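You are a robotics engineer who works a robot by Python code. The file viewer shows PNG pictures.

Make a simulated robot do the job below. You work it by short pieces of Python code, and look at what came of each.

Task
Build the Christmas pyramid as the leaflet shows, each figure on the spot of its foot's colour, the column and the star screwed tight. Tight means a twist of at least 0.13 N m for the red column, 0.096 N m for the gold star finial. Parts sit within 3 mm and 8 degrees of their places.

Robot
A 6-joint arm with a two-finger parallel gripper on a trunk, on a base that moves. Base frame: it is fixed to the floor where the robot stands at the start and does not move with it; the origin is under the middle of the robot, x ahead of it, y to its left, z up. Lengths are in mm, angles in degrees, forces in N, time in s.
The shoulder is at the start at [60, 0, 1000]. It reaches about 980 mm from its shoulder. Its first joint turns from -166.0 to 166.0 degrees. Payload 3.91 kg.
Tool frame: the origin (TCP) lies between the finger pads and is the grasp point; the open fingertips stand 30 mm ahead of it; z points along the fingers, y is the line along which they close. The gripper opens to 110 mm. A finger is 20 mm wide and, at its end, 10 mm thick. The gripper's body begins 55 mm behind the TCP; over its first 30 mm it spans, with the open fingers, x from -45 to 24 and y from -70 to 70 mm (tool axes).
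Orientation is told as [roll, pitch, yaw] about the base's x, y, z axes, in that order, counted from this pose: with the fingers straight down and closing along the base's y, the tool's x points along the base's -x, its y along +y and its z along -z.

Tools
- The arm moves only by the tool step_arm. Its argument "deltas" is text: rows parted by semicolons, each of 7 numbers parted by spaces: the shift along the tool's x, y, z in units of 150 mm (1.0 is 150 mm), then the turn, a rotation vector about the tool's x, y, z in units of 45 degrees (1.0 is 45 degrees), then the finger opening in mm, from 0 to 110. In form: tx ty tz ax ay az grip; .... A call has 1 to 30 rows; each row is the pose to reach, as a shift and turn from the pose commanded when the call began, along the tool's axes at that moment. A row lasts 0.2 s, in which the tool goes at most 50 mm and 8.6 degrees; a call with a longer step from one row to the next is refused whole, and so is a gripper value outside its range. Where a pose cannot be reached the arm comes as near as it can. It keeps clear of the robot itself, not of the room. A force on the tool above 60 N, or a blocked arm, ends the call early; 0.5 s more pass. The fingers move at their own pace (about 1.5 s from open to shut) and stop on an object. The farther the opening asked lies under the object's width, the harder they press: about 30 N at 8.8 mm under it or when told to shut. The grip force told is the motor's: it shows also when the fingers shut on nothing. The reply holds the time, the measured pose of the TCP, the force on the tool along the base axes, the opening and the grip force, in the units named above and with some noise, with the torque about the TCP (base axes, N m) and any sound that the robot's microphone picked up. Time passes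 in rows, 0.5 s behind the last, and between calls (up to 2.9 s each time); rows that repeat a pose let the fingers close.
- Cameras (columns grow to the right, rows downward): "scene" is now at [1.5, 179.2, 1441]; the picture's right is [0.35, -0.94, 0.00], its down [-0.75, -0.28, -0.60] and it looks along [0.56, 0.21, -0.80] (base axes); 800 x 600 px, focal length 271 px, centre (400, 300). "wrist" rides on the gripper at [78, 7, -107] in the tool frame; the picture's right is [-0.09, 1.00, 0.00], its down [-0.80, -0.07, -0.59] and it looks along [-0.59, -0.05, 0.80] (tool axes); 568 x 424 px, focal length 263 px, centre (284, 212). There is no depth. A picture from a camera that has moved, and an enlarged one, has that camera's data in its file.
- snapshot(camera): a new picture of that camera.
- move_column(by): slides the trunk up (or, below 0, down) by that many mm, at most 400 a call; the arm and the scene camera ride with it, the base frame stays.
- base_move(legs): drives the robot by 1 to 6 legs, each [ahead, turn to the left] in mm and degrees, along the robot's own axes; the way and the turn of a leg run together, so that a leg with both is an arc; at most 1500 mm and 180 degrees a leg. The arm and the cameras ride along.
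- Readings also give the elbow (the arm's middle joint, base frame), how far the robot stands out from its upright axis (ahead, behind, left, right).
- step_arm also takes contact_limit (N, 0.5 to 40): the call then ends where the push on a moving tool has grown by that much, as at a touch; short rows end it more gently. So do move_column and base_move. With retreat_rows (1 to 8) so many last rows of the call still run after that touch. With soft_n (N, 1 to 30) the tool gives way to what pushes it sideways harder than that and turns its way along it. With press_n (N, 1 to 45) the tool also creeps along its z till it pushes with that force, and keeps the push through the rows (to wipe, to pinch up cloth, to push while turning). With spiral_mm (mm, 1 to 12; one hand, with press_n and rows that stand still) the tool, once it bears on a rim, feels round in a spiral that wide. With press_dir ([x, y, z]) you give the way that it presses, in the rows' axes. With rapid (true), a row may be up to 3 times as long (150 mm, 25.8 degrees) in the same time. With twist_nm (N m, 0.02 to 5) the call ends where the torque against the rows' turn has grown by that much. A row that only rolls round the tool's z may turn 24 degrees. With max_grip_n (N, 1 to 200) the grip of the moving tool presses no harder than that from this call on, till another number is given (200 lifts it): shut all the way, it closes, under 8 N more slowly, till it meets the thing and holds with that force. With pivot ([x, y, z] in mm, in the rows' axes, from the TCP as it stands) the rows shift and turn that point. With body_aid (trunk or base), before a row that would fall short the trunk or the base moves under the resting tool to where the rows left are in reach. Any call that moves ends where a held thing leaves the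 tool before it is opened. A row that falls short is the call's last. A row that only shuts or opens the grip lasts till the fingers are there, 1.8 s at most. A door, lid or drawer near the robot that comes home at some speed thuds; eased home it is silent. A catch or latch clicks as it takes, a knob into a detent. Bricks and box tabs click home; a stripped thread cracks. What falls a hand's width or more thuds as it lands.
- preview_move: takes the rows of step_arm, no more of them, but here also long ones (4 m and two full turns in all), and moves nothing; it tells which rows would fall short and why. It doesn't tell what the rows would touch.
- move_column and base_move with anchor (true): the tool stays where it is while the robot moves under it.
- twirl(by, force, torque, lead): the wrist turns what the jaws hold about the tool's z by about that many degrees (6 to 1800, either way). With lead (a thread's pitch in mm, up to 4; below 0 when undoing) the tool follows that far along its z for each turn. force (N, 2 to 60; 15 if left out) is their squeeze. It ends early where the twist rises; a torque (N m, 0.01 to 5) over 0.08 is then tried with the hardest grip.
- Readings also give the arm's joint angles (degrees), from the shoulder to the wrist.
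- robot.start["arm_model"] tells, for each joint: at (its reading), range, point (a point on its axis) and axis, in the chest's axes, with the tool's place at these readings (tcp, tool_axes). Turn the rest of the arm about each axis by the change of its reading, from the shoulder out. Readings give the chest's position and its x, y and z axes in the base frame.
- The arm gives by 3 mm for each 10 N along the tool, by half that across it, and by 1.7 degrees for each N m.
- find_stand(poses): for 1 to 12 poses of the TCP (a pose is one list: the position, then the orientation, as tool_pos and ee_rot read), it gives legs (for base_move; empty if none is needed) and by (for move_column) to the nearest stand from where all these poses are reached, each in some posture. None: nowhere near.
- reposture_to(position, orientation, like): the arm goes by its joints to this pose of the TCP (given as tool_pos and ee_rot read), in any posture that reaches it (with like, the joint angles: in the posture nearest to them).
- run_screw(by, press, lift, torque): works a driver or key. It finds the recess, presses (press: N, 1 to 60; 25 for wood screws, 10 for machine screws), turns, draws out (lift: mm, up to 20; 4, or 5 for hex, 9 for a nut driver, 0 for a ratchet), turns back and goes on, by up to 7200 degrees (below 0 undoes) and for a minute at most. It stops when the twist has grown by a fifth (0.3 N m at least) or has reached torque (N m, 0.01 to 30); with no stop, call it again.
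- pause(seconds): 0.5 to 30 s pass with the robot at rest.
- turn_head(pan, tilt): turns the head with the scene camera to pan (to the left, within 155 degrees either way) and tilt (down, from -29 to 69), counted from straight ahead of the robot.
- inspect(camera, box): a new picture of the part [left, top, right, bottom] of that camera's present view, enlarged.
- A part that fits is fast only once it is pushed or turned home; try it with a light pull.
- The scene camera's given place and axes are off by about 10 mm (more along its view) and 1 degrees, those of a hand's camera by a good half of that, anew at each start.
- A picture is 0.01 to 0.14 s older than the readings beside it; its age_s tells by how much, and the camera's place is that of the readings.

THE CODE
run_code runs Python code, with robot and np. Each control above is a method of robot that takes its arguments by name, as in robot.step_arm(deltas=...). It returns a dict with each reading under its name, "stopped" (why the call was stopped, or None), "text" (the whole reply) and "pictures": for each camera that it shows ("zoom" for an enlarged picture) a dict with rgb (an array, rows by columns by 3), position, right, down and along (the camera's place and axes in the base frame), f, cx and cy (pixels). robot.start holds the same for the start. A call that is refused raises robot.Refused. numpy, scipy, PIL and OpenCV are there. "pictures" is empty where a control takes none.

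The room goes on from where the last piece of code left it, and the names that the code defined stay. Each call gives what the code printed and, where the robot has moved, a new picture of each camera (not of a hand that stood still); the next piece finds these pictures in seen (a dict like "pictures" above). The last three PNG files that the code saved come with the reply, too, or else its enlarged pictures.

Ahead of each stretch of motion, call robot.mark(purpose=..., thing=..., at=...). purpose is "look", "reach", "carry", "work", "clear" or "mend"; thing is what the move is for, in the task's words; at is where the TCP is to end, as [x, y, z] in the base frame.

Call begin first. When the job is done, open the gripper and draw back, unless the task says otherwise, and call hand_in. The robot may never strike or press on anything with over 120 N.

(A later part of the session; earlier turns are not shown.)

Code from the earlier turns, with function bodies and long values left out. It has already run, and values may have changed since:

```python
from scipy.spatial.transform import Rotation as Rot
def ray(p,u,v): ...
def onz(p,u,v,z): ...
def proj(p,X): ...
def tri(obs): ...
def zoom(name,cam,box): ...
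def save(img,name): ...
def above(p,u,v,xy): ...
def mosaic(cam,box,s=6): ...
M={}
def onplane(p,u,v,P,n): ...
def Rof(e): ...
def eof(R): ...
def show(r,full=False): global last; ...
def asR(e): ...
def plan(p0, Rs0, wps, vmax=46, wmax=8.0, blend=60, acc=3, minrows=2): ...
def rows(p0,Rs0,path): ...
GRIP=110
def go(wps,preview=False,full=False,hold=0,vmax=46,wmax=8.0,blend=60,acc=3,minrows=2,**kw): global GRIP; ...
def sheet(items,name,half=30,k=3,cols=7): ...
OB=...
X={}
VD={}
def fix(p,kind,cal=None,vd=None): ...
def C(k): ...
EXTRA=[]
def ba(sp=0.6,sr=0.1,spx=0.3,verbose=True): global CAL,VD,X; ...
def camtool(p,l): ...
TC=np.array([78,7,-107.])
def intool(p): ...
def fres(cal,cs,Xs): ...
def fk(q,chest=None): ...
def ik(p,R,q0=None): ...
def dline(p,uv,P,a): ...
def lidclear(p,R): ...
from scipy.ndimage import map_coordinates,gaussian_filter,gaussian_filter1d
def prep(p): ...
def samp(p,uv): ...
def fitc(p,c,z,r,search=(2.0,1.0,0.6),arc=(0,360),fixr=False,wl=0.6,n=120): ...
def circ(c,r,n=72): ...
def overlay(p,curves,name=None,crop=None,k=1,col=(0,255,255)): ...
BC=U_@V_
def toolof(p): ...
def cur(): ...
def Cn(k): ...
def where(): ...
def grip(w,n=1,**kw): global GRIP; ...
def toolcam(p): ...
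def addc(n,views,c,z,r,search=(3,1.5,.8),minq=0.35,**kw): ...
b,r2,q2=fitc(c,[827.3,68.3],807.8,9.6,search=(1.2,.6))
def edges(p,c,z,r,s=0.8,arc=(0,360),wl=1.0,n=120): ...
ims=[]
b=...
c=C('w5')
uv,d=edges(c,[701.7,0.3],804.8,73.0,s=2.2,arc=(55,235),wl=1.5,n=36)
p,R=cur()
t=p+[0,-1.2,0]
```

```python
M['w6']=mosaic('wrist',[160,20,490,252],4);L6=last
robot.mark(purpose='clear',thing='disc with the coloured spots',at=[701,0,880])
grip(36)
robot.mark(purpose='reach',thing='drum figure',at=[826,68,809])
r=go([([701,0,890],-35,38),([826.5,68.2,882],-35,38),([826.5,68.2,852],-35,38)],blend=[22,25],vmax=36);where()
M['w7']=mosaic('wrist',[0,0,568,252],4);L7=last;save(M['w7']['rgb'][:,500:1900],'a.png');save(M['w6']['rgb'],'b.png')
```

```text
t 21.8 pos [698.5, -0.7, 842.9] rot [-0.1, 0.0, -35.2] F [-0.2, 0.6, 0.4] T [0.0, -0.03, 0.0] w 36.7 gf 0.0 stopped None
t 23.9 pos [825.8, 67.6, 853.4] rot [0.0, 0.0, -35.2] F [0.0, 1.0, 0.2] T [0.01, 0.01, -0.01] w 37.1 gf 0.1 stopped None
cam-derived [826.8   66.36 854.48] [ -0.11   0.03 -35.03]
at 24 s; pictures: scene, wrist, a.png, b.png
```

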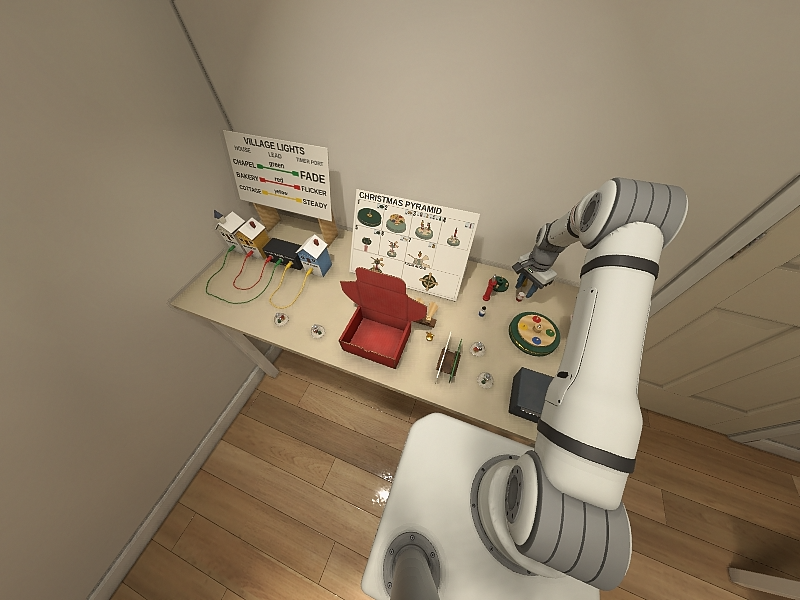

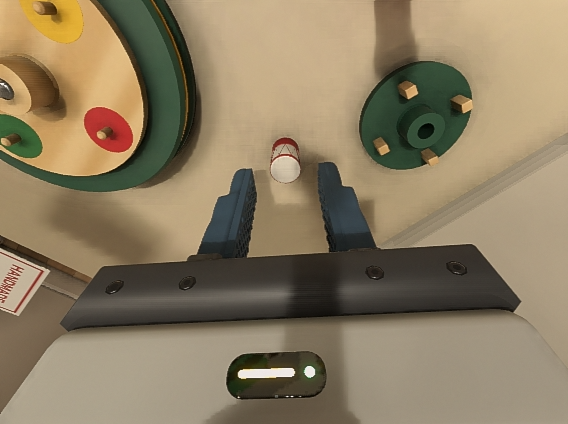

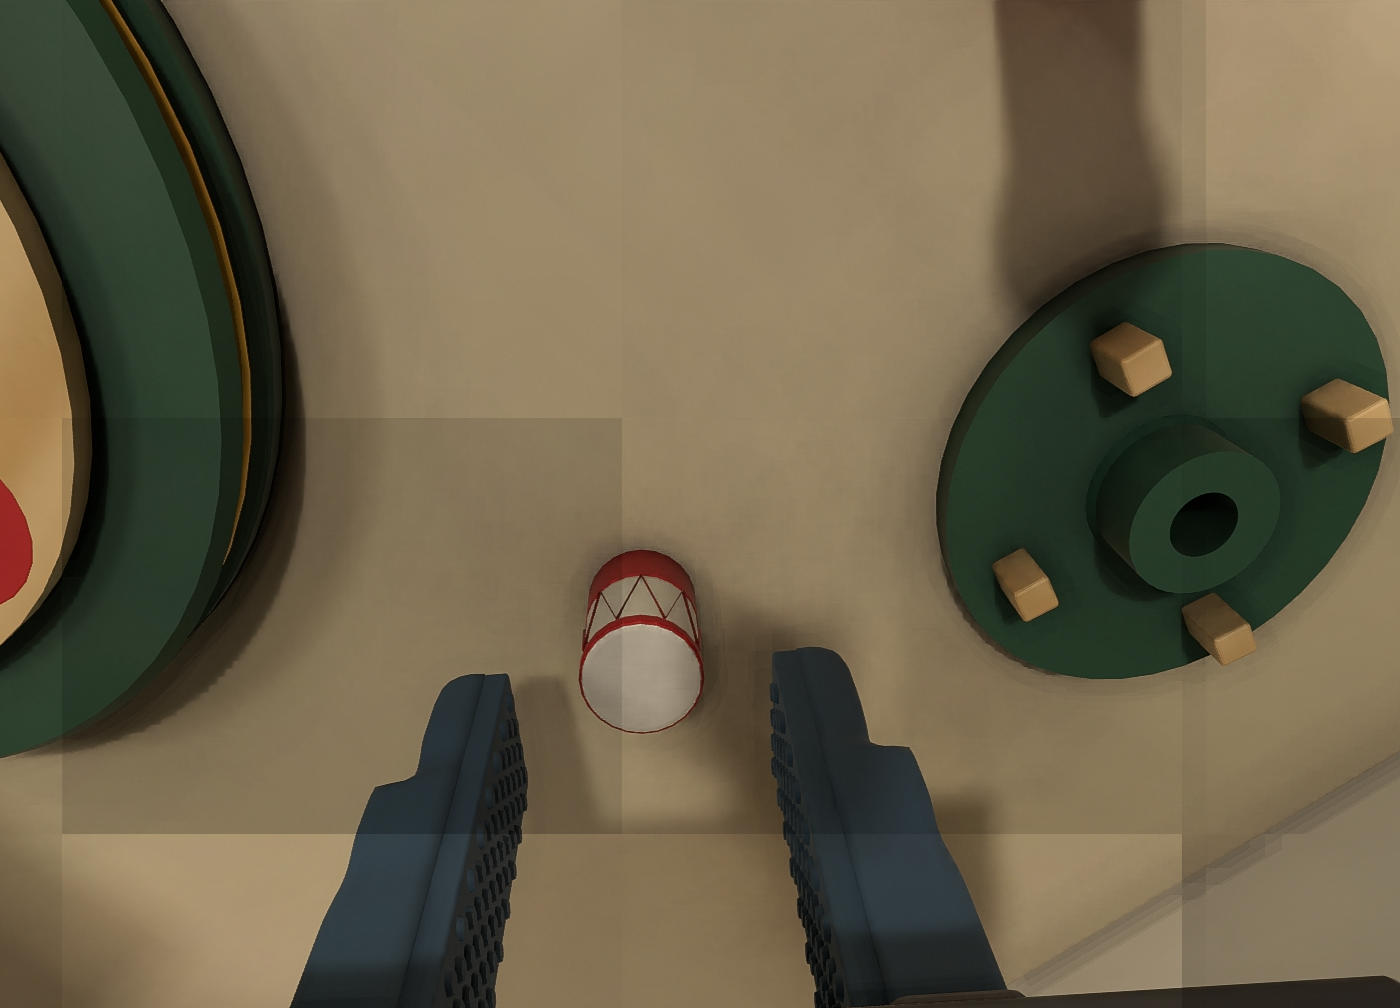

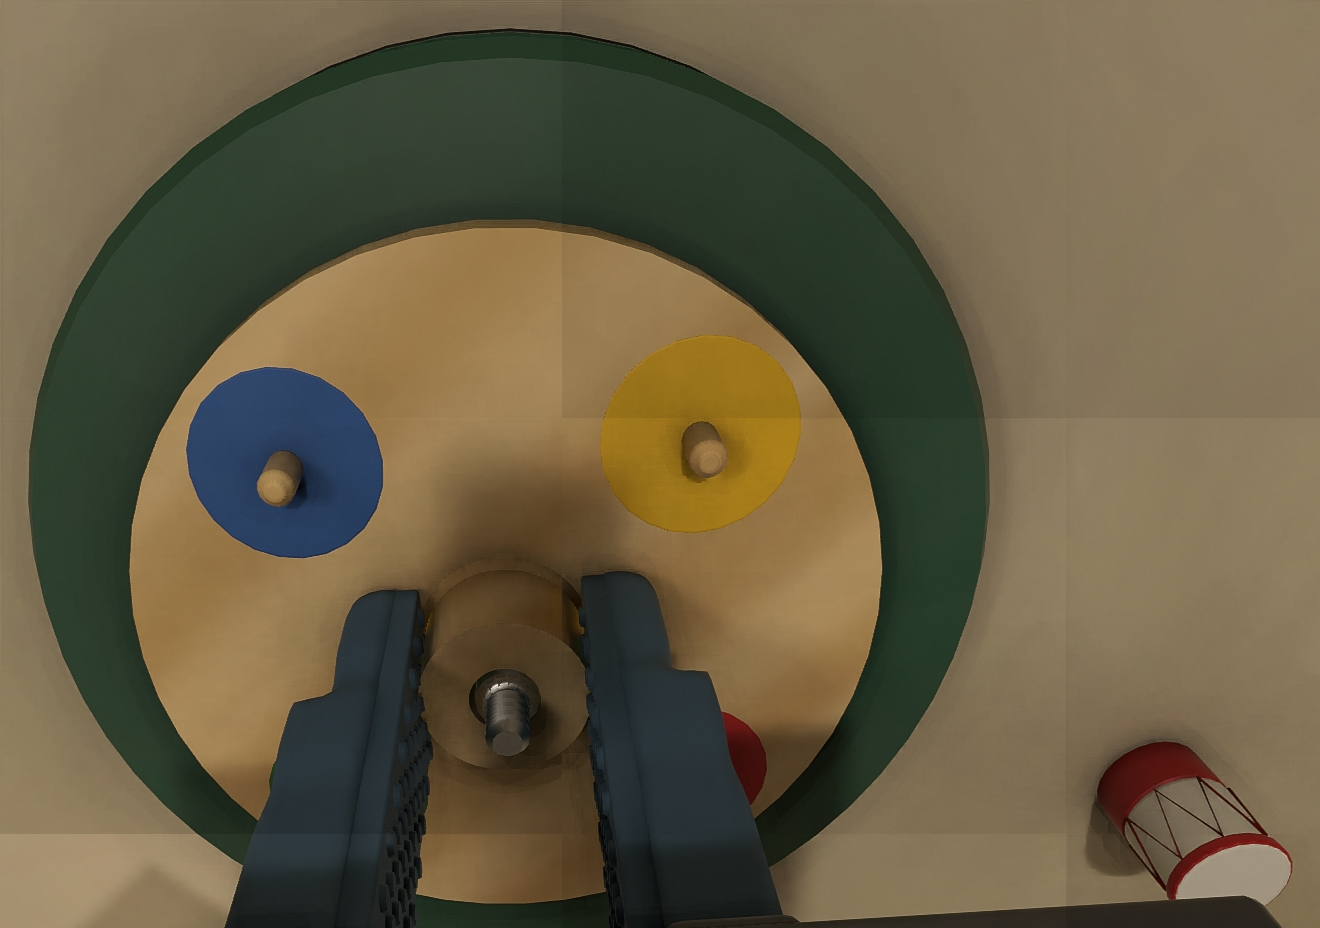

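```python
M['s7']=mosaic('scene',[470,262,600,440],6)
c=C('w7');print(fitc(c,onz(c,1141,678,808.5),808.5,9.5,search=(.8,.4)))
addc('drum',['w7','w6','w5'],[826.6,68.2],808.8,9.55,search=(1.5,.5),wl=0.05)
addc('drum',['w1','s0','s1','s5','s7'],[826.4,68.2],808.8,9.55,search=(1.5,.8),wl=0.05)
addc('hubh',['w7','w5','s7'],onz(c,1704,524,803.9),803.9,4.95,search=(2,1))
for n,az in (('Y',99),('B',189),('G',279),('R',9)):
    P=np.array([701.2,0.2])+39.9*np.array([np.cos(np.radians(az)),np.sin(np.radians(az))])
    addc('p'+n,{'Y':['w6','w7','s7'],'B':['w6','s7'],'G':['w7','s7'],'R':['w7','s7']}[n],P,809.7,13.35,wl=0.2,minq=0.45)
OB['pin']['w6']=(509,742)
OB['c4']['w7']=(200,1080);del OB['c4']['w7']
ba(sp=1.0,verbose=False)
for k in VD:print(k,VD[k])
for n in ('drum','hubh','pin','pY','pB','pG','pR','wash'):print(n,X[n])
print(camtool(M['w6'],L6)[0],camtool(M['w7'],L7)[0])
```

```text
(array([827.47,  65.09, 808.5 ]), np.float64(9.662671547429031), 0.9833333333333333)
drum w7 [826.43  66.35 808.8 ] 9.63 0.55
drum w6 [824.86  67.18 808.8 ] 9.62 0.73
drum w5 [827.92  68.39 808.8 ] 9.63 0.99
drum w1 [827.14  68.32 808.8 ] 9.35 0.67
drum s0 [827.3   67.91 808.8 ] 9.47 0.6
drum s1 [826.84  67.85 808.8 ] 9.37 0.65
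drum s5 [827.6   68.09 808.8 ] 9.4 0.69
drum s7 [827.65  67.8  808.8 ] 9.38 0.62
hubh w7 [863.93 145.61 803.9 ] 4.9 1.0
hubh w5 [863.97 148.53 803.9 ] 4.92 1.0
hubh s7 [863.73 148.51 803.9 ] 4.84 0.76
pY w6 [694.82  38.52 809.7 ] 13.35 1.0
pY w7 [694.74  35.73 809.7 ] 13.53 0.66
pY s7 [696.88  39.1  809.7 ] 13.41 0.77
pB w6 [661.8   -7.13 809.7 ] 13.36 1.0
pB s7 [663.52  -6.6  809.7 ] 13.37 0.77
pG w7 [707.32 -44.03 809.7 ] 13.54 0.75
pG s7 [709.25 -39.94 809.7 ] 13.37 0.77
pR w7 [740.91   2.16 809.7 ] 13.54 1.0
pR s7 [742.6    5.76 809.7 ] 13.37 0.77
w [-0.28  0.8   0.12  0.2  -0.3  -0.25] +- [0.4  0.47 0.89 0.14 0.11 0.14]
s [-4.94 -1.33  6.85 -0.55 -0.84  0.48] +- [3.14 2.82 1.73 0.18 0.19 0.15]
cost 32.11534382375335 165
s0 [-0.02  0.09  0.18 -0.01 -0.   -0.  ]
s1 [-0.04  0.   -0.14  0.02  0.   -0.03]
s3 [-0.   -0.02 -0.02 -0.    0.    0.  ]
s5 [ 0.13  0.03 -0.08  0.    0.    0.02]
s7 [-0.05 -0.03  0.03 -0.01  0.01  0.01]
w0 [ 0.11 -0.1   0.05 -0.04 -0.02  0.04]
w1 [ 0.14 -0.48  0.1  -0.01  0.02  0.01]
w2 [ 0.35  0.19 -0.07  0.03 -0.03  0.03]
w3 [ 0.2  -0.16  0.05 -0.01 -0.01 -0.  ]
w5 [-0.6  -0.78 -1.12 -0.04  0.07 -0.04]
w6 [ 0.24 -0.12  0.23  0.01 -0.04  0.04]
w7 [-0.49  1.73  0.66  0.03 -0.02 -0.08]
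drum [826.71  67.35 808.02]
hubh [865.78 148.04 800.87]
pin [702.39  -0.83 836.82]
pY [694.59  38.59 811.68]
pB [662.    -6.85 810.7 ]
pG [707.03 -40.22 812.12]
pR [740.37   5.27 811.93]
wash [701.53  -0.44 805.36]
[  76.63    8.17 -106.61] [  76.44    6.53 -108.1 ]
at 24 s; pictures: 184_zoom.png, 185_zoom.png
```

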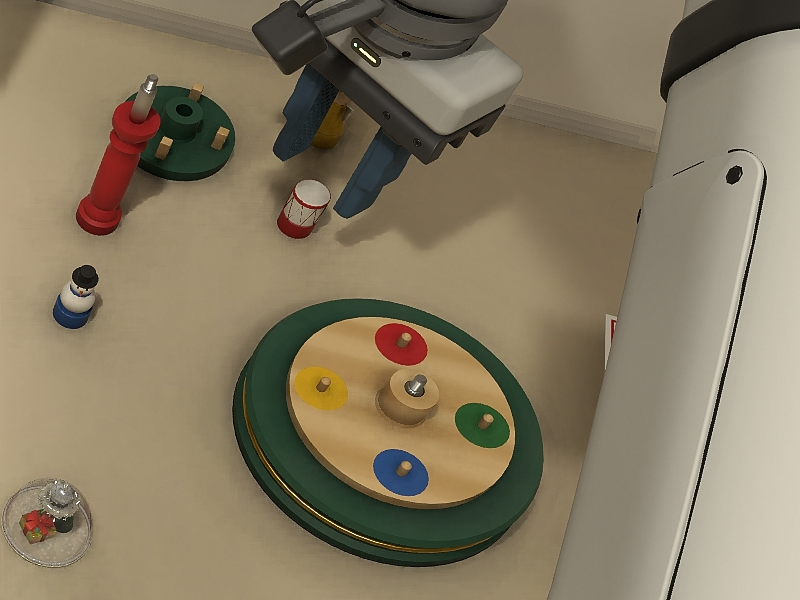

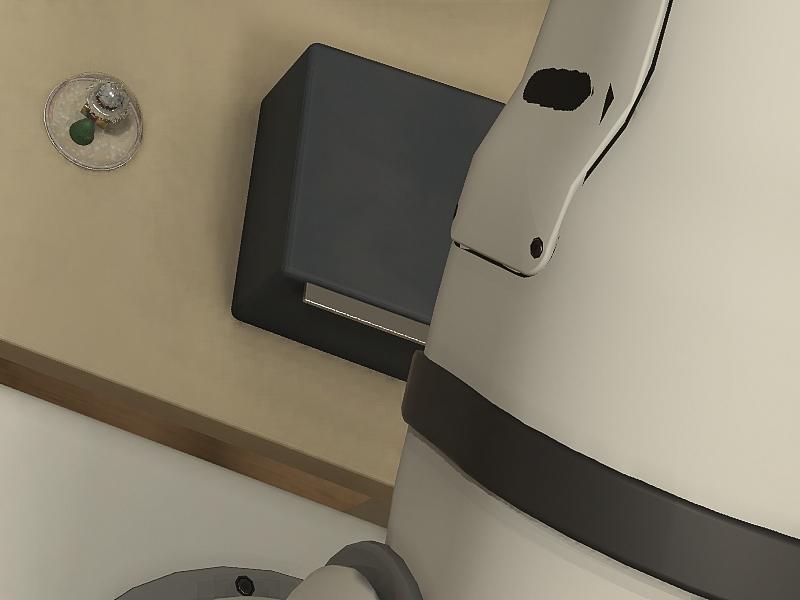

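```python
RAD={}
def addc(n,views,c,z,r,search=(3,1.5,.8),minq=0.35,grp=None,verbose=True,**kw):
    for k in views:
        ck=C(k);best=None
        for dx,dy in ((0,0),(2,0),(-2,0),(0,2),(0,-2)):
            o=fitc(ck,np.array(c[:2])+[dx,dy],z,r,search=search,**kw)
            if abs(o[1]-r)<0.06*r+0.1 and (best is None or o[2]>best[2]+0.02): best=o
        if best is None: print(n,k,'none');continue
        b,r2,q2=best
        if verbose:print(n,k,b,round(r2,2),round(q2,2))
        if q2>minq:
            OB.setdefault(n,{})[k]=tuple(proj(ck,b))
            if grp and k[0]=='w' and q2>0.62: RAD.setdefault(grp,{})[n,k]=r2/(ck['position'][2]-z)
def rres(cal,cs,Xs):
    o=[]
    for g,d in RAD.items():
        v=np.array([a*(cs[k]['position'][2]-Xs[n][2]) for (n,k),a in d.items()]);o+=list((v-v.mean())/0.03)
    for grp in (('pY','pB','pG','pR'),('spY','spB','spG','spR')):
        v=np.array([Xs[n][2] for n in grp]);o+=list((v-v.mean())/0.15)
    return np.array(o)
EXTRA[:]=[fres,rres]
addc('drum',['w7','w6','w5'],[826.6,67.2],808.2,9.55,search=(1.2,.5),wl=0.05,grp='drum')
addc('hubh',['w7','w5'],X['hubh'],801.5,4.95,search=(1.5,.6),grp='hubh')
for n,vs in (('pY',['w6','w7']),('pB',['w6']),('pG',['w7']),('pR',['w7']),('spB',['w3']),('spY',['w3']),('spG',['w3']),('spR',['w3']),('hB',['w5']),('hY',['w5'])):
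    addc(n,vs,X[n],X[n][2],13.35,wl=0.2,grp='spot',search=(2,.7),verbose=False)
ba(sp=1.2,verbose=False)
for k in VD:print(k,VD[k])
for n in ('drum','hubh','pin','pY','pB','pG','pR','wash','spB','dh','b1'):print(n,X[n])
for g,d in RAD.items():print(g,[round(a*(C(k)['position'][2]-X[n][2]),2) for (n,k),a in d.items()])
```

```text
drum w7 [827.27  66.54 808.2 ] 9.72 1.0
drum w6 [825.89  67.17 808.2 ] 9.53 0.81
drum w5 [826.96  67.18 808.2 ] 9.59 0.99
hubh w7 [865.49 147.88 801.5 ] 5.0 1.0
hubh w5 [864.85 147.81 801.5 ] 4.95 0.99
w [-0.33  0.73  0.11  0.17 -0.28 -0.27] +- [0.4  0.48 0.89 0.14 0.12 0.13]
s [-5.44 -0.76  7.01 -0.52 -0.8   0.47] +- [3.16 2.87 1.86 0.18 0.19 0.14]
cost 27.87863592876842 189
s0 [ 0.06  0.09  0.21 -0.01 -0.01  0.  ]
s1 [-0.04 -0.01 -0.06  0.01 -0.   -0.02]
s3 [-0.01 -0.03 -0.02 -0.    0.    0.  ]
s5 [ 0.12  0.02 -0.08 -0.    0.    0.02]
s7 [-0.13  0.05 -0.09  0.01  0.02  0.  ]
w0 [ 0.18 -0.25  0.09 -0.05 -0.02  0.04]
w1 [ 0.14 -0.67  0.15 -0.01  0.02  0.01]
w2 [ 0.38  0.2  -0.1   0.03 -0.03  0.02]
w3 [ 0.37 -0.27  0.1  -0.01 -0.01 -0.  ]
w5 [-0.71 -0.83 -0.72 -0.04  0.06 -0.  ]
w6 [-0.07  0.16  1.34  0.02 -0.05 -0.04]
w7 [-0.31  1.87 -0.72  0.02  0.   -0.01]
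drum [826.79  67.33 808.6 ]
hubh [863.98 147.68 802.6 ]
pin [702.45  -0.96 837.15]
pY [695.04  38.72 810.73]
pB [661.8   -7.   810.77]
pG [707.4  -40.23 810.77]
pR [740.7    5.45 810.75]
wash [701.63  -0.57 805.67]
spB [527.54 686.89 782.46]
dh [545.81 651.4  800.57]
b1 [603.61 321.98 804.02]
drum [np.float64(9.6), np.float64(9.57), np.float64(9.59)]
hubh [np.float64(4.92), np.float64(4.93)]
spot [np.float64(13.39), np.float64(13.39), np.float64(13.4), np.float64(13.4), np.float64(13.39), np.float64(13.39), np.float64(13.4), np.float64(13.38), np.float64(13.39), np.float64(13.39), np.float64(13.39)]
at 24 s; pictures: none, as the robot has not moved
```

```python
TP,TR=toolof(M['w7']);TP=TP+VD['w7'][:3];TR=Rot.from_rotvec(np.radians(VD['w7'][3:])).as_matrix()@TR
def meas(r):
    p,R=toolof(robot.snapshot(camera='wrist')['pictures']['wrist'])
    R2=Rof(r['ee_rot'])
    return (p+np.array(r['tool_pos']))/2,R
def fuse(r,gp=0.2,gr=0.25):
    global TP,TR
    p,R=meas(r);e=p-TP;er=Rot.from_matrix(R@TR.T).as_rotvec()
    TP=TP+gp*e;TR=Rot.from_rotvec(gr*er).as_matrix()@TR
    print('   track',TP,eof(TR),'innov',e,np.degrees(er))
def cur(): return TP.copy(),TR.copy()
def go(wps,preview=False,full=False,hold=0,vmax=46,wmax=8.0,blend=60,acc=3,minrows=2,gp=None,**kw):
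    global GRIP,TP,TR
    p0,Rs=cur()
    path=plan(p0,Rs,wps,vmax,wmax,blend,acc,minrows); path+= [path[-1]]*hold
    if preview:
        print(len(path),'rows',robot.preview_move(deltas=rows(p0,Rs,path[-30:]))['text']);return path
    assert len(path)<=30,len(path)
    r=robot.step_arm(deltas=rows(p0,Rs,path),**kw); GRIP=path[-1][2]
    show(r,full)
    if r['stopped']:
        m,Rm=meas(r);pts=np.array([p0]+[a[0] for a in path]);best=None
        for i in range(len(pts)-1):
            d=pts[i+1]-pts[i];t=np.clip((m-pts[i])@d/max(d@d,1e-9),0,1);q=pts[i]+t*d
            if best is None or np.linalg.norm(q-m)<best[0]: best=(np.linalg.norm(q-m),q,path[i][1])
        TP,TR=best[1],best[2];print('   stopped at',TP,'measured',m)
    else:
        TP,TR=path[-1][0],path[-1][1]
        fuse(r,gp=(0.3 if np.linalg.norm(TP-p0)>80 else 0.0) if gp is None else gp)
    return r
def wpic(k,box=(0,0,568,252),s=4):
    p=mosaic('wrist',list(box),s);p['raw']={a:p[a] for a in ('position','right','down','along')}
    B=TR@BC;p.update(position=TP+TR@TC,right=B[:,0],down=B[:,1],along=B[:,2]);p['TP']=TP.copy();p['TR']=TR.copy();M[k]=p;return Cn(k)
ZT=777.4
d=X['drum']
r=go([([d[0],d[1],810],-35,32)],vmax=14)
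r=grip(8)
robot.mark(purpose='carry',thing='drum figure',at=[740.7,5.5,843.5])
pr=X['pR']
r=go([([d[0],d[1],878],-35),([pr[0],pr[1],878],-35)],blend=30,vmax=30)
c=wpic('w8',(150,40,430,250),6);save(c['rgb'][250:,300:1400],'a.png')
```

```text
t 25.4 pos [824.9, 67.0, 809.4] rot [0.2, -0.1, -35.1] F [-0.2, -0.3, 0.8] T [0.01, 0.01, -0.01] w 32.4 gf 0.5 stopped None
   track [826.79  67.33 810.  ] [  0.08  -0.02 -35.  ] innov [-0.82 -0.37 -0.36] [ 0.21 -0.25  0.  ]
t 26.2 pos [825.2, 66.9, 809.3] rot [0.1, -0.1, -35.1] F [-0.9, -0.9, 0.6] T [-0.02, 0.01, 0.0] w 19.0 gf 30.0 stopped None
t 28.3 pos [738.8, 6.2, 878.4] rot [0.2, -0.1, -35.1] F [0.3, -0.6, -0.2] T [0.0, -0.02, -0.02] w 19.0 gf 29.8 stopped None
   track [740.16   5.63 877.9 ] [  0.02   0.01 -35.  ] innov [-1.8   0.6  -0.34] [ 0.09 -0.01  0.01]
at 28 s; pictures: scene, wrist, a.png
```

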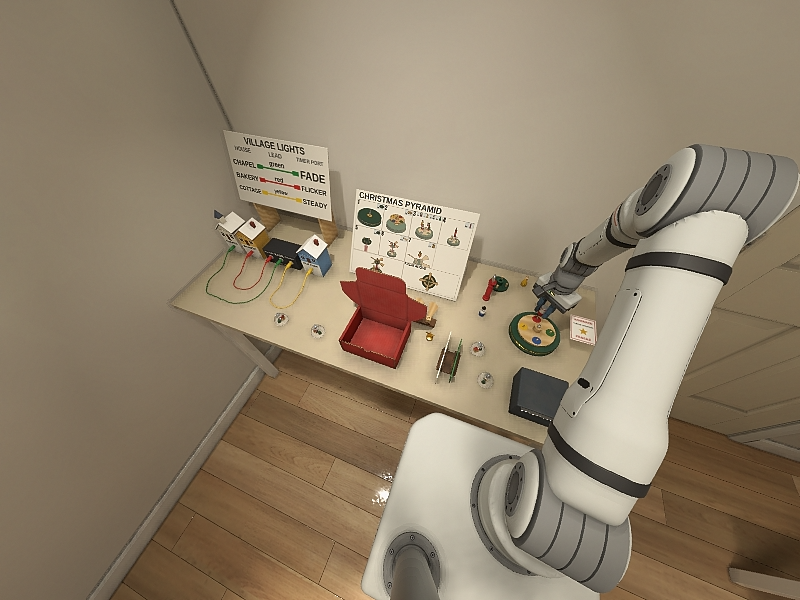

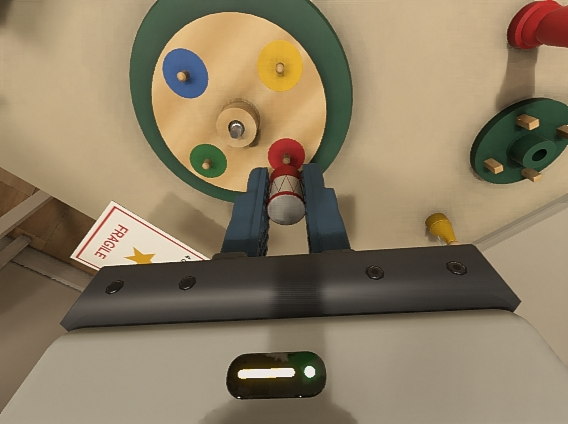

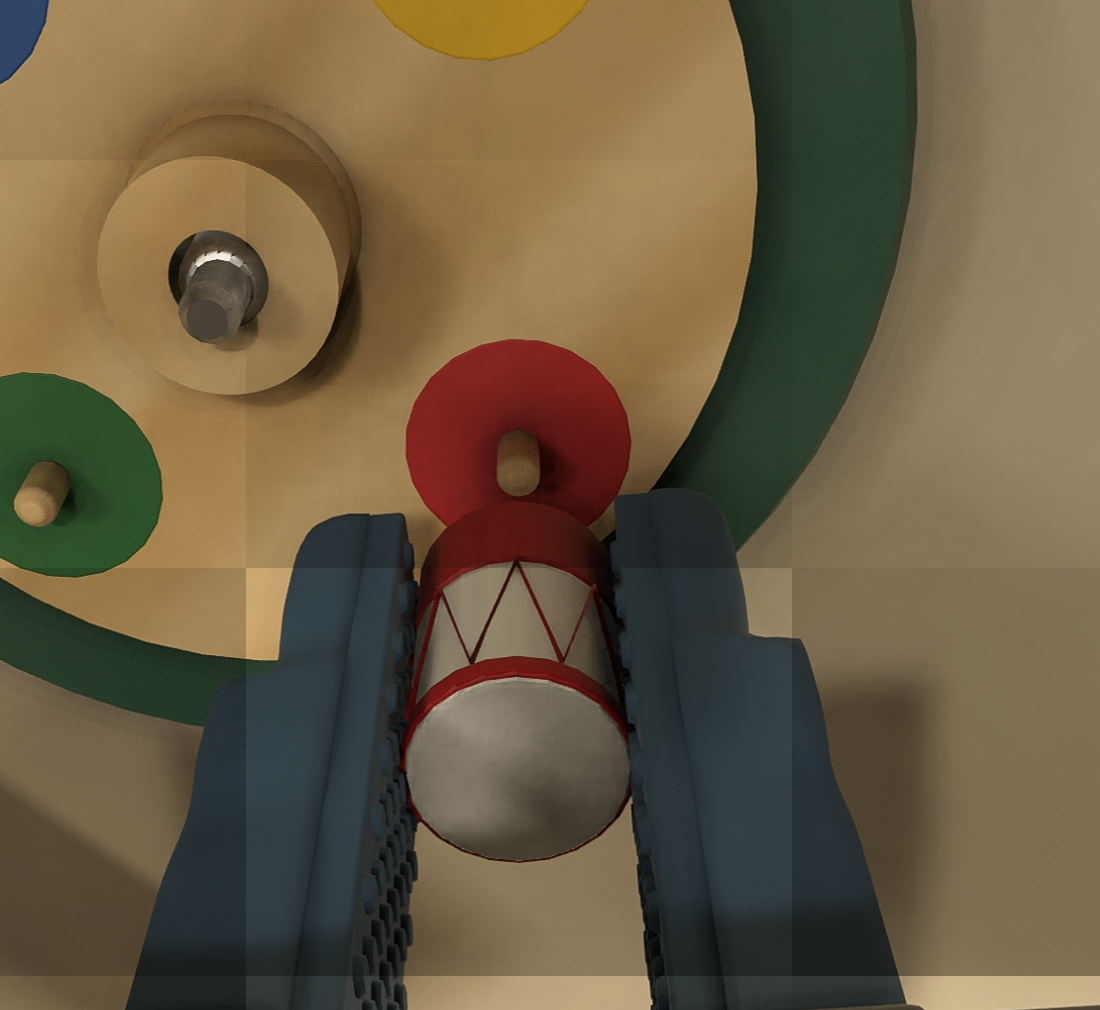

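```python
def fits(p,c,z,R,**kw):
    a,r_,q=fitc(p,c,z,R,**kw)
    o=np.array(p['position']);return o+(a-o)*R/r_,q
def spots_now(c,names=('pR','pY','pB','pG')):
    out={}
    for n in names:
        a,q=fits(c,X[n],X[n][2],13.39,wl=0.2);out[n]=(a,q);print(n,a,round(q,2),'d',a-X[n])
    return out
sp=spots_now(c)
top,q=fits(c,TP[:2],TP[2]-1.4,9.59,wl=0.05,search=(1.5,.5));print('drum top',top,q,top-TP)
for zb in (-32,-32.6,-33.2):
    print(zb,fitc(c,top,TP[2]+zb,10,arc=(80,210),search=(1.5,.6),fixr=True,wl=1)[0]-TP,fitc(c,top,TP[2]+zb,10,arc=(80,210),search=(1.5,.6),wl=1)[1:])
print('band',fitc(c,top,TP[2]-32.6+12,10,arc=(85,205),search=(1.5,.6),wl=1))
```

```text
pR [741.45   4.86 810.8 ] 0.86 d [ 0.75 -0.59  0.05]
pY [695.78  38.06 810.83] 0.99 d [ 0.75 -0.66  0.1 ]
pB [662.57  -7.59 811.  ] 1.0 d [ 0.78 -0.59  0.23]
pG [708.26 -40.88 810.82] 1.0 d [ 0.86 -0.65  0.05]
drum top [740.38   5.69 878.41] 0.875 [0.22 0.06 0.51]
-32 [  0.93  -0.59 -32.  ] (np.float64(9.861290432191192), 0.9166666666666666)
-32.6 [  1.14  -0.79 -32.6 ] (np.float64(9.9024576694797), 0.9166666666666666)
-33.2 [  1.36  -0.97 -33.2 ] (np.float64(9.959910693099518), 0.9166666666666666)
band (array([741.09,   5.07, 857.3 ]), np.float64(9.625268480919795), 0.8)
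at 28 s; pictures: none, as the robot has not moved
```

```python
t=sp['pR'][0]-[0.8,-0.6,0]
r=go([([t[0],t[1],866],-35),([t[0],t[1],839.5],-35)],vmax=5,blend=3,acc=2,contact_limit=10,full=True)
c=wpic('w9',(190,90,390,250),6);save(c['rgb'],'a.png')
```

```text
time_s: 30.8
tool_pos: [741.0, 4.5, 844.1]
ee_rot: [0.1, -0.1, -35.1]
contact_force: [-0.9, 0.1, 3.5]
torque: [-0.01, 0.06, 0.02]
gripper_width: 19.0
grip_force: 30.3
joint angles: [5.3, 48.4, 0.0, 103.1, 0.0, 28.4, 34.7]
elbow: [528.8, 5.5, 1356.3]
joints allow a turn about the tool's z of: [130.0, -200.0]
trunk travel left (down, up): [-545.0, 65.0]
robot x, y, heading: [145.6, 1.9, 4.8]
stands out: [646.0, 260.0, 268.0, 263.0]
chest position: [146.7, 3.1, 1119.6]
chest axes: [[0.9963, 0.0859, -0.0001], [-0.0859, 0.9963, -0.0001], [0.0001, 0.0001, 1.0]]
head pan, tilt: [20.5, 53.0]
stopped in row 9: the force on the tool changed by as much as was asked; the commanded pose now lies on the row's line, as far along as the tool got
   stopped at [740.65   5.46 843.57] measured [740.71   5.   843.57]
at 31 s; pictures: scene, wrist, a.png
```

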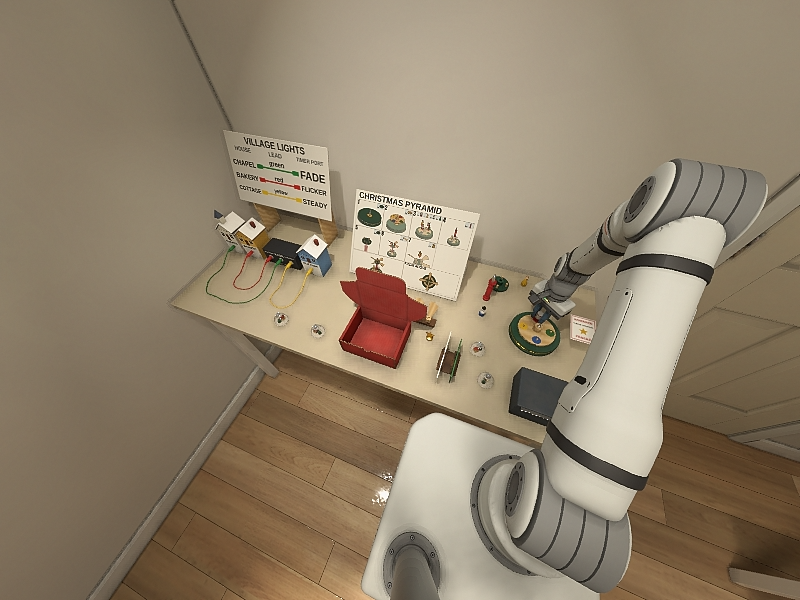

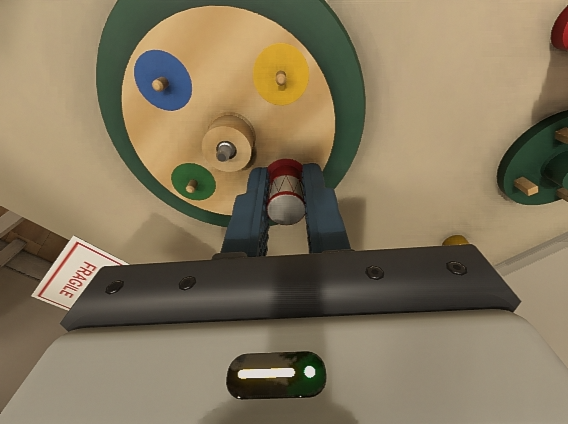

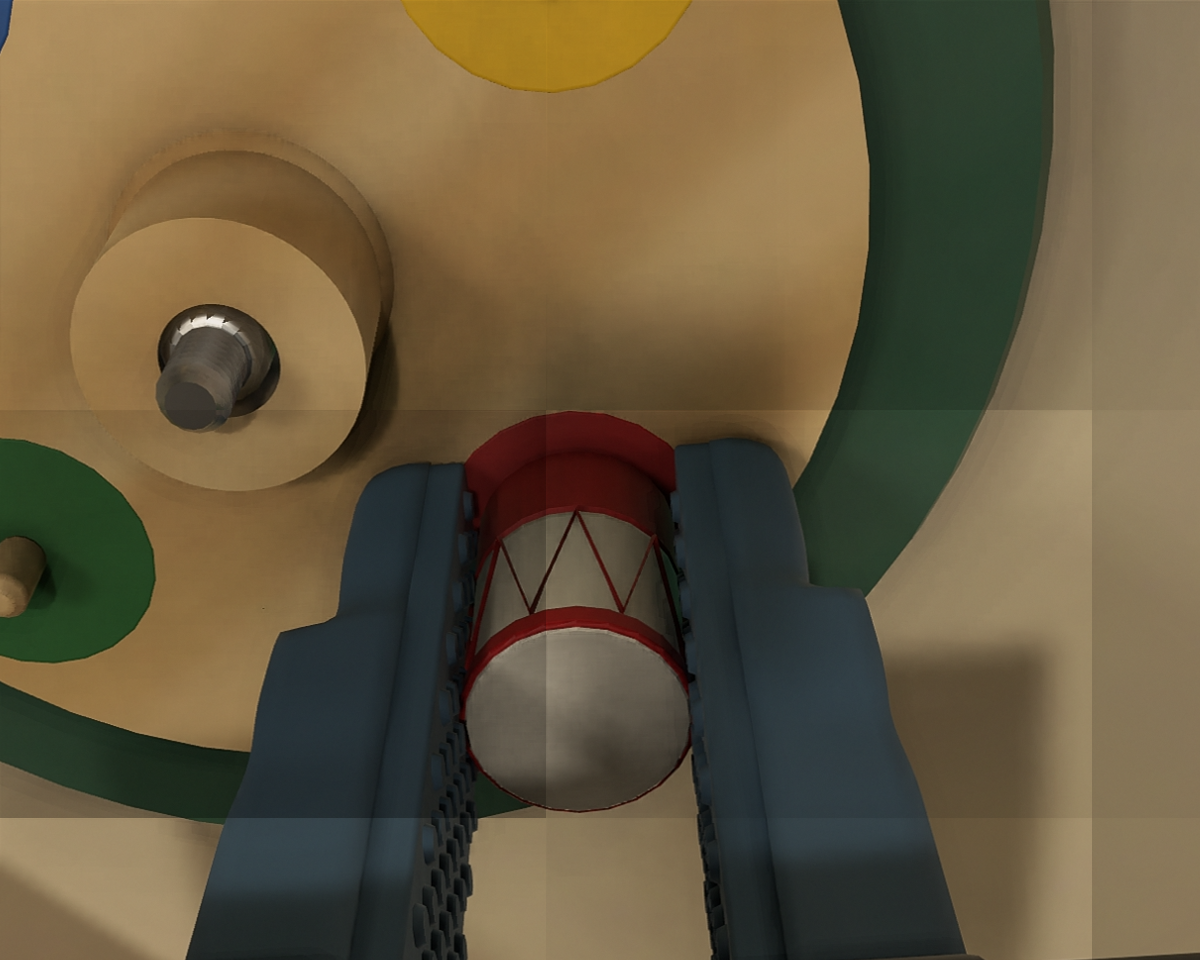

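```python
sp=spots_now(c,('pG',));dz=sp['pG'][0][2]-X['pG'][2];print(dz)
print('back edge',onz(C('w7'),1895,755,ZT),onz(C('w7'),1520,985,ZT))
# angel wing direction from w1 (wing top edge ends)
for zz in (808,812):
    a=onz(C('w1'),410+(808-660)/4,810+222/4,zz);b=onz(C('w1'),410+(836-660)/4,810+315/4,zz);print(a,b,np.degrees(np.arctan2(*(b-a)[1::-1])))
robot.mark(purpose='clear',thing='drum figure',at=[740.7,5.5,885])
grip(32)
robot.mark(purpose='reach',thing='angel figure',at=[902.3,66,810])
r=go([([TP[0],TP[1],897],-35,34),([902.3,66,890],-28,36),([902.3,66,864],-28,36)],blend=[18,22],vmax=38)
c=wpic('w10',(130,60,440,250),6);save(c['rgb'][200:,400:1500],'a.png')
```

```text
pG [707.29 -41.39 808.48] 0.69 d [-0.11 -1.16 -2.29]
-2.29325487303754
back edge [949.76 163.   777.4 ] [959.09  74.27 777.4 ]
[899.88  60.75 808.  ] [919.21  68.26 808.  ] 21.23820290785988
[896.84  59.49 812.  ] [916.03  66.95 812.  ] 21.238202907859968
t 31.6 pos [739.9, 4.0, 843.6] rot [0.1, -0.1, -35.1] F [0.3, 0.9, 1.9] T [-0.01, 0.0, 0.03] w 31.9 gf 0.0 stopped None
t 33.9 pos [900.3, 65.9, 863.3] rot [0.3, -0.1, -28.3] F [0.0, -0.1, -0.3] T [0.02, 0.02, 0.02] w 35.8 gf 0.1 stopped None
   track [901.94  65.89 863.76] [  0.08  -0.   -28.03] innov [-1.21 -0.36 -0.81] [ 0.28 -0.16 -0.12]
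at 34 s; pictures: scene, wrist, a.png
```

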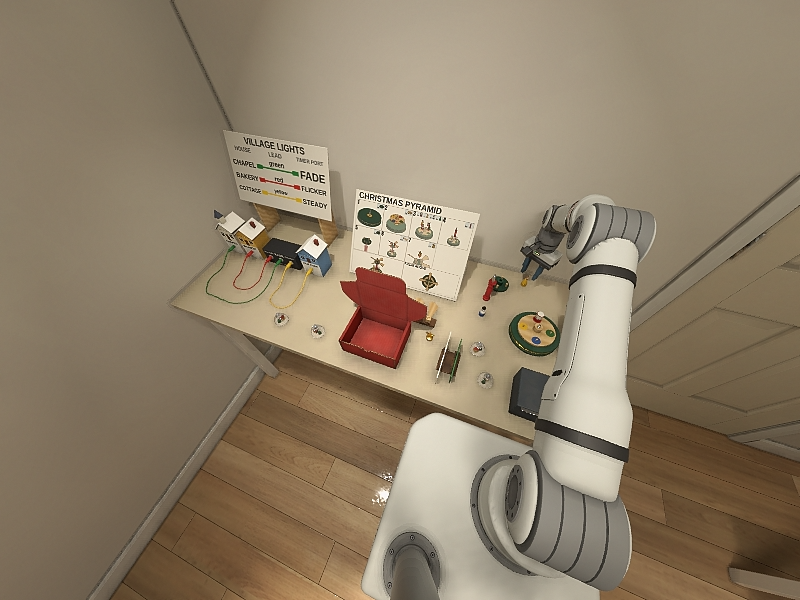

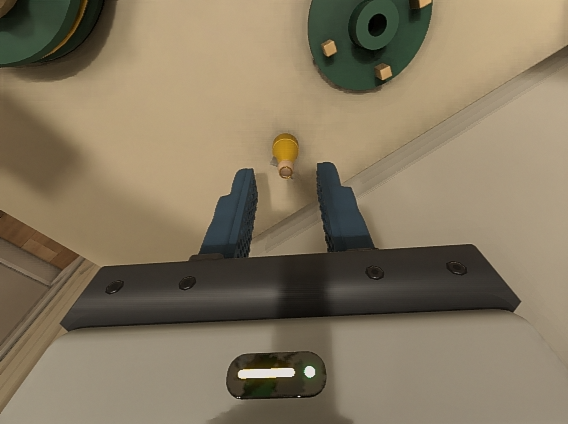

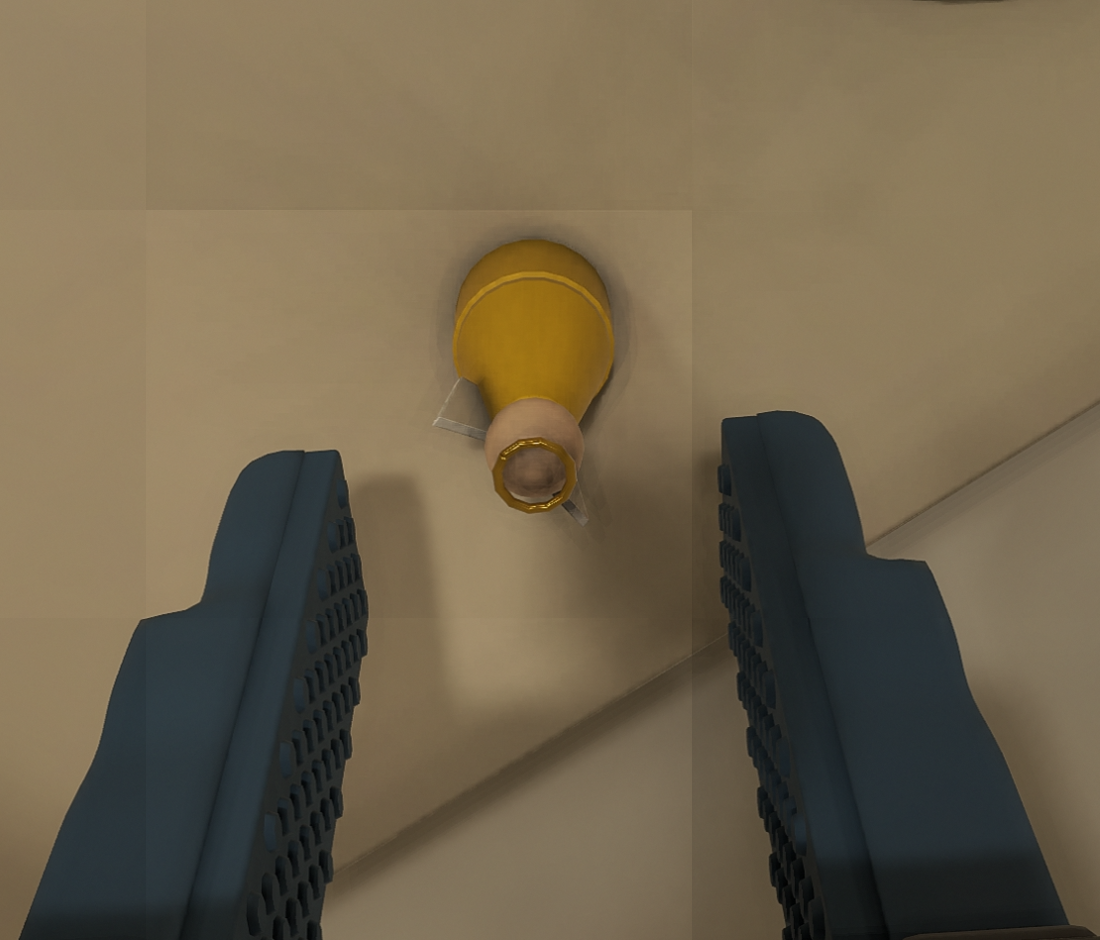

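```python
ft,rf,q=fitc(c,[902.3,66],ZT,10,arc=(90,215),search=(2,.7),fixr=True,wl=1);print(ft,q)
for zz in (788.4,789.4,790.4):print(zz,fitc(c,ft,zz,9.9,arc=(60,245),search=(1,.4),wl=1))
for zz in (804,808,812):
    a=onz(c,833,625,zz)-ft;b=onz(c,987,725,zz)-ft
    print(zz,a,b,np.hypot(*a[:2]),np.hypot(*b[:2]),np.degrees(np.arctan2(a[1],a[0])),np.degrees(np.arctan2(b[1],b[0])))
print(tri([(c,833,625),(C('s1'),1350+(579-330)/3,540+187/3),(C('s0'),1570+238/3,500+199/3)]))
print(tri([(c,987,725),(C('w1'),410+(836-660)/4,810+315/4)]))
print('edge',onz(c,1500,600,ZT),onz(c,740,1075,ZT))
z=zoom('s10','scene',[500,215,590,300]);save(z['rgb'],'b.png')
```

```text
[903.03  64.83 777.4 ] 1.0
788.4 (array([902.99,  64.89, 788.4 ]), np.float64(9.949850227784216), 1.0)
789.4 (array([903.36,  64.78, 789.4 ]), np.float64(10.022354323631605), 0.725)
790.4 (array([902.26,  65.37, 790.4 ]), np.float64(9.83883743270415), 1.0)
804 [ -4.3  -11.06  26.6 ] [16.7  -3.05 26.6 ] 11.870628534111672 16.97617446900613 -111.23685915618812 -10.357078403474942
808 [-5.79 -9.77 30.6 ] [14.71 -1.95 30.6 ] 11.351966926874772 14.839584758954473 -120.63952968221248 -7.536901770241234
812 [-7.27 -8.47 34.6 ] [12.72 -0.84 34.6 ] 11.162548120700981 12.750941480304759 -130.64459343162142 -3.781040114147618
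(array([894.67,  57.7 , 814.44]), [0.53, 0.23, 0.49])
(array([913.13,  65.43, 816.33]), [0.46, 0.46])
edge [953.92 121.6  777.4 ] [966.89 -14.61 777.4 ]
at 34 s; pictures: b.png
```

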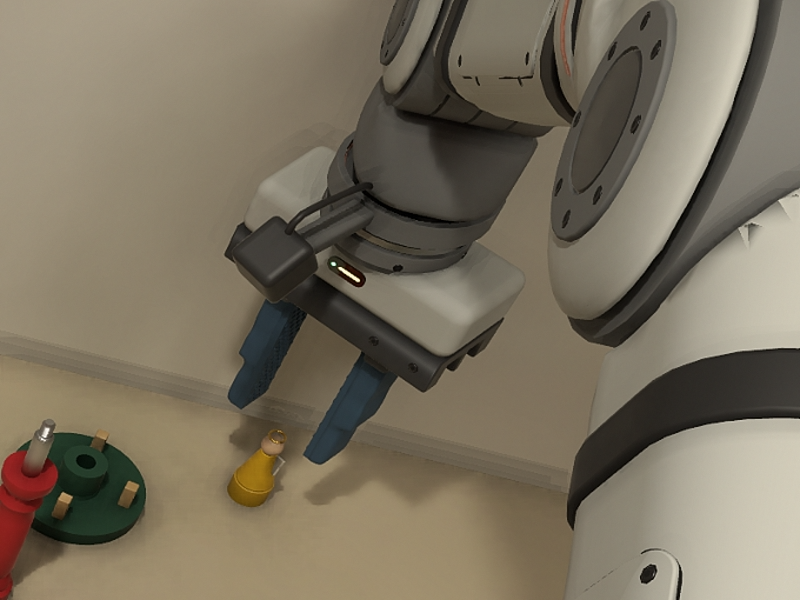

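```python
def meas(r):
    p,R=toolof(robot.snapshot(camera='wrist')['pictures']['wrist'])
    return (p+np.array(r['tool_pos'])-R[:,0]*1.0)/2,R
r=go([([903.0,64.85,835],-4,34),([903.0,64.85,810],0,32)],vmax=14,wmax=7,blend=5)
r=grip(8)
robot.mark(purpose='carry',thing='angel figure',at=[695,38.7,843.5])
py=X['pY']
r=go([([901,65,890],-2),([py[0],py[1],880],-12.7)],blend=35,vmax=38,gp=0.15)
c=wpic('w11',(110,0,430,250),6);save(c['rgb'][450:,500:1600],'a.png')
```

```text
t 36.2 pos [901.5, 65.4, 809.4] rot [-0.1, 0.0, 0.0] F [0.1, -0.2, 0.3] T [-0.01, 0.04, 0.01] w 32.5 gf 0.1 stopped None
   track [903.    64.85 810.  ] [-0.03 -0.02  0.03] innov [ 0.26  0.33 -0.65] [-0.1  -0.06  0.11]
t 37.0 pos [901.5, 64.0, 810.3] rot [-0.1, 0.0, 0.0] F [-0.7, -0.4, 0.8] T [-0.06, -0.02, -0.01] w 19.1 gf 30.2 stopped None
t 39.4 pos [692.8, 39.3, 879.6] rot [-0.1, -0.3, -12.4] F [-0.4, -1.0, -0.4] T [-0.01, -0.03, 0.0] w 18.9 gf 29.8 stopped None
   track [694.94  38.74 879.9 ] [ -0.02  -0.05 -12.62] innov [-0.67  0.14 -0.7 ] [-0.11 -0.19  0.32]
at 39 s; pictures: scene, wrist, a.png
```

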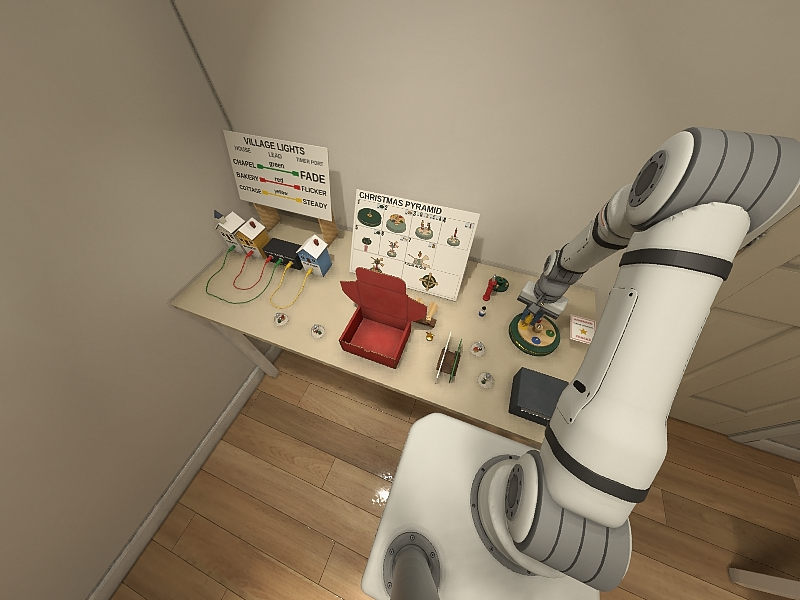

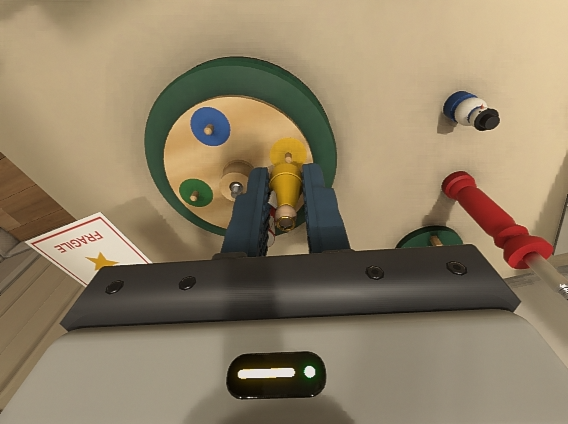

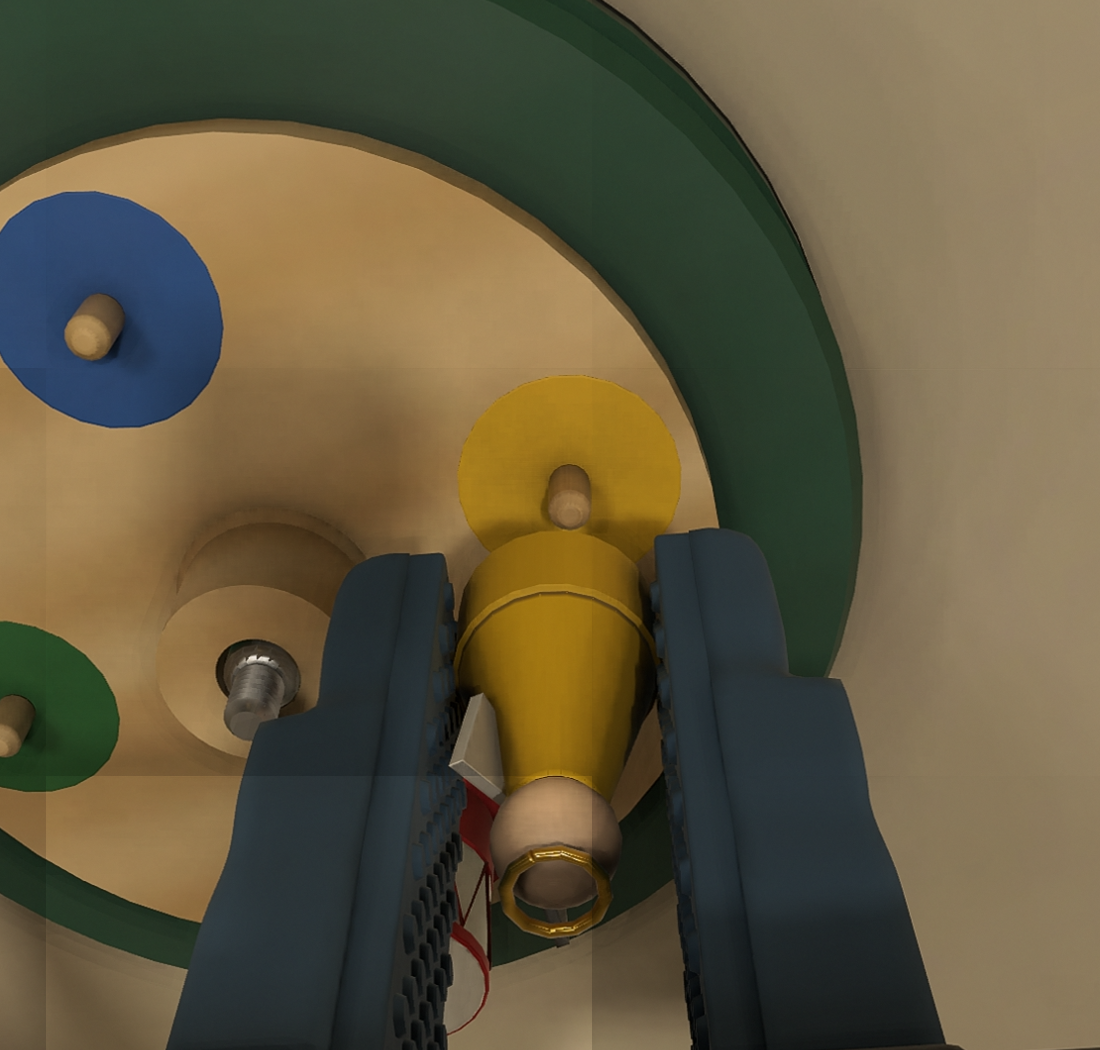

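```python
sp=spots_now(c,('pY','pB','pG'))
az=180+eof(TR)[2]
for zb in (-32,-32.6,-33.2):
    o=fitc(c,TP,TP[2]+zb,10,arc=(az-50,az+50),search=(1.5,.6),fixr=True,wl=1);print(zb,o[0]-TP,o[2])
    o=fitc(c,o[0],TP[2]+zb+11,9.95,arc=(az-80,az+80),search=(.5,.3),wl=1);print('   band',o[0]-TP,o[1:])
print('halo',onz(c,500+556,450+892,TP[2]+12.5)-TP, onz(Cn('w10'),400+534,200+476,822.5)-ft)
cw=wpic('w11b',(380,60,568,310),6);save(cw['rgb'],'b.png')
```

```text
pY [697.06  39.68 810.89] 0.84 d [2.02 0.97 0.16]
pB [661.86  -4.41 810.62] 1.0 d [ 0.06  2.59 -0.15]
pG [705.99 -39.81 810.32] 1.0 d [-1.41  0.42 -0.46]
-32 [ -0.03   0.09 -32.  ] 0.8833333333333333
   band [ -0.27   0.12 -21.  ] (np.float64(9.840431218354079), 0.9833333333333333)
-32.6 [  0.24   0.   -32.6 ] 0.9
   band [  0.07   0.02 -21.6 ] (np.float64(9.88596033184334), 0.975)
-33.2 [  0.51  -0.09 -33.2 ] 0.9083333333333333
   band [  0.42  -0.09 -22.2 ] (np.float64(9.930048340942333), 0.975)
halo [-1.14  0.35 12.5 ] [-0.55  0.48 45.1 ]
at 39 s; pictures: b.png
```

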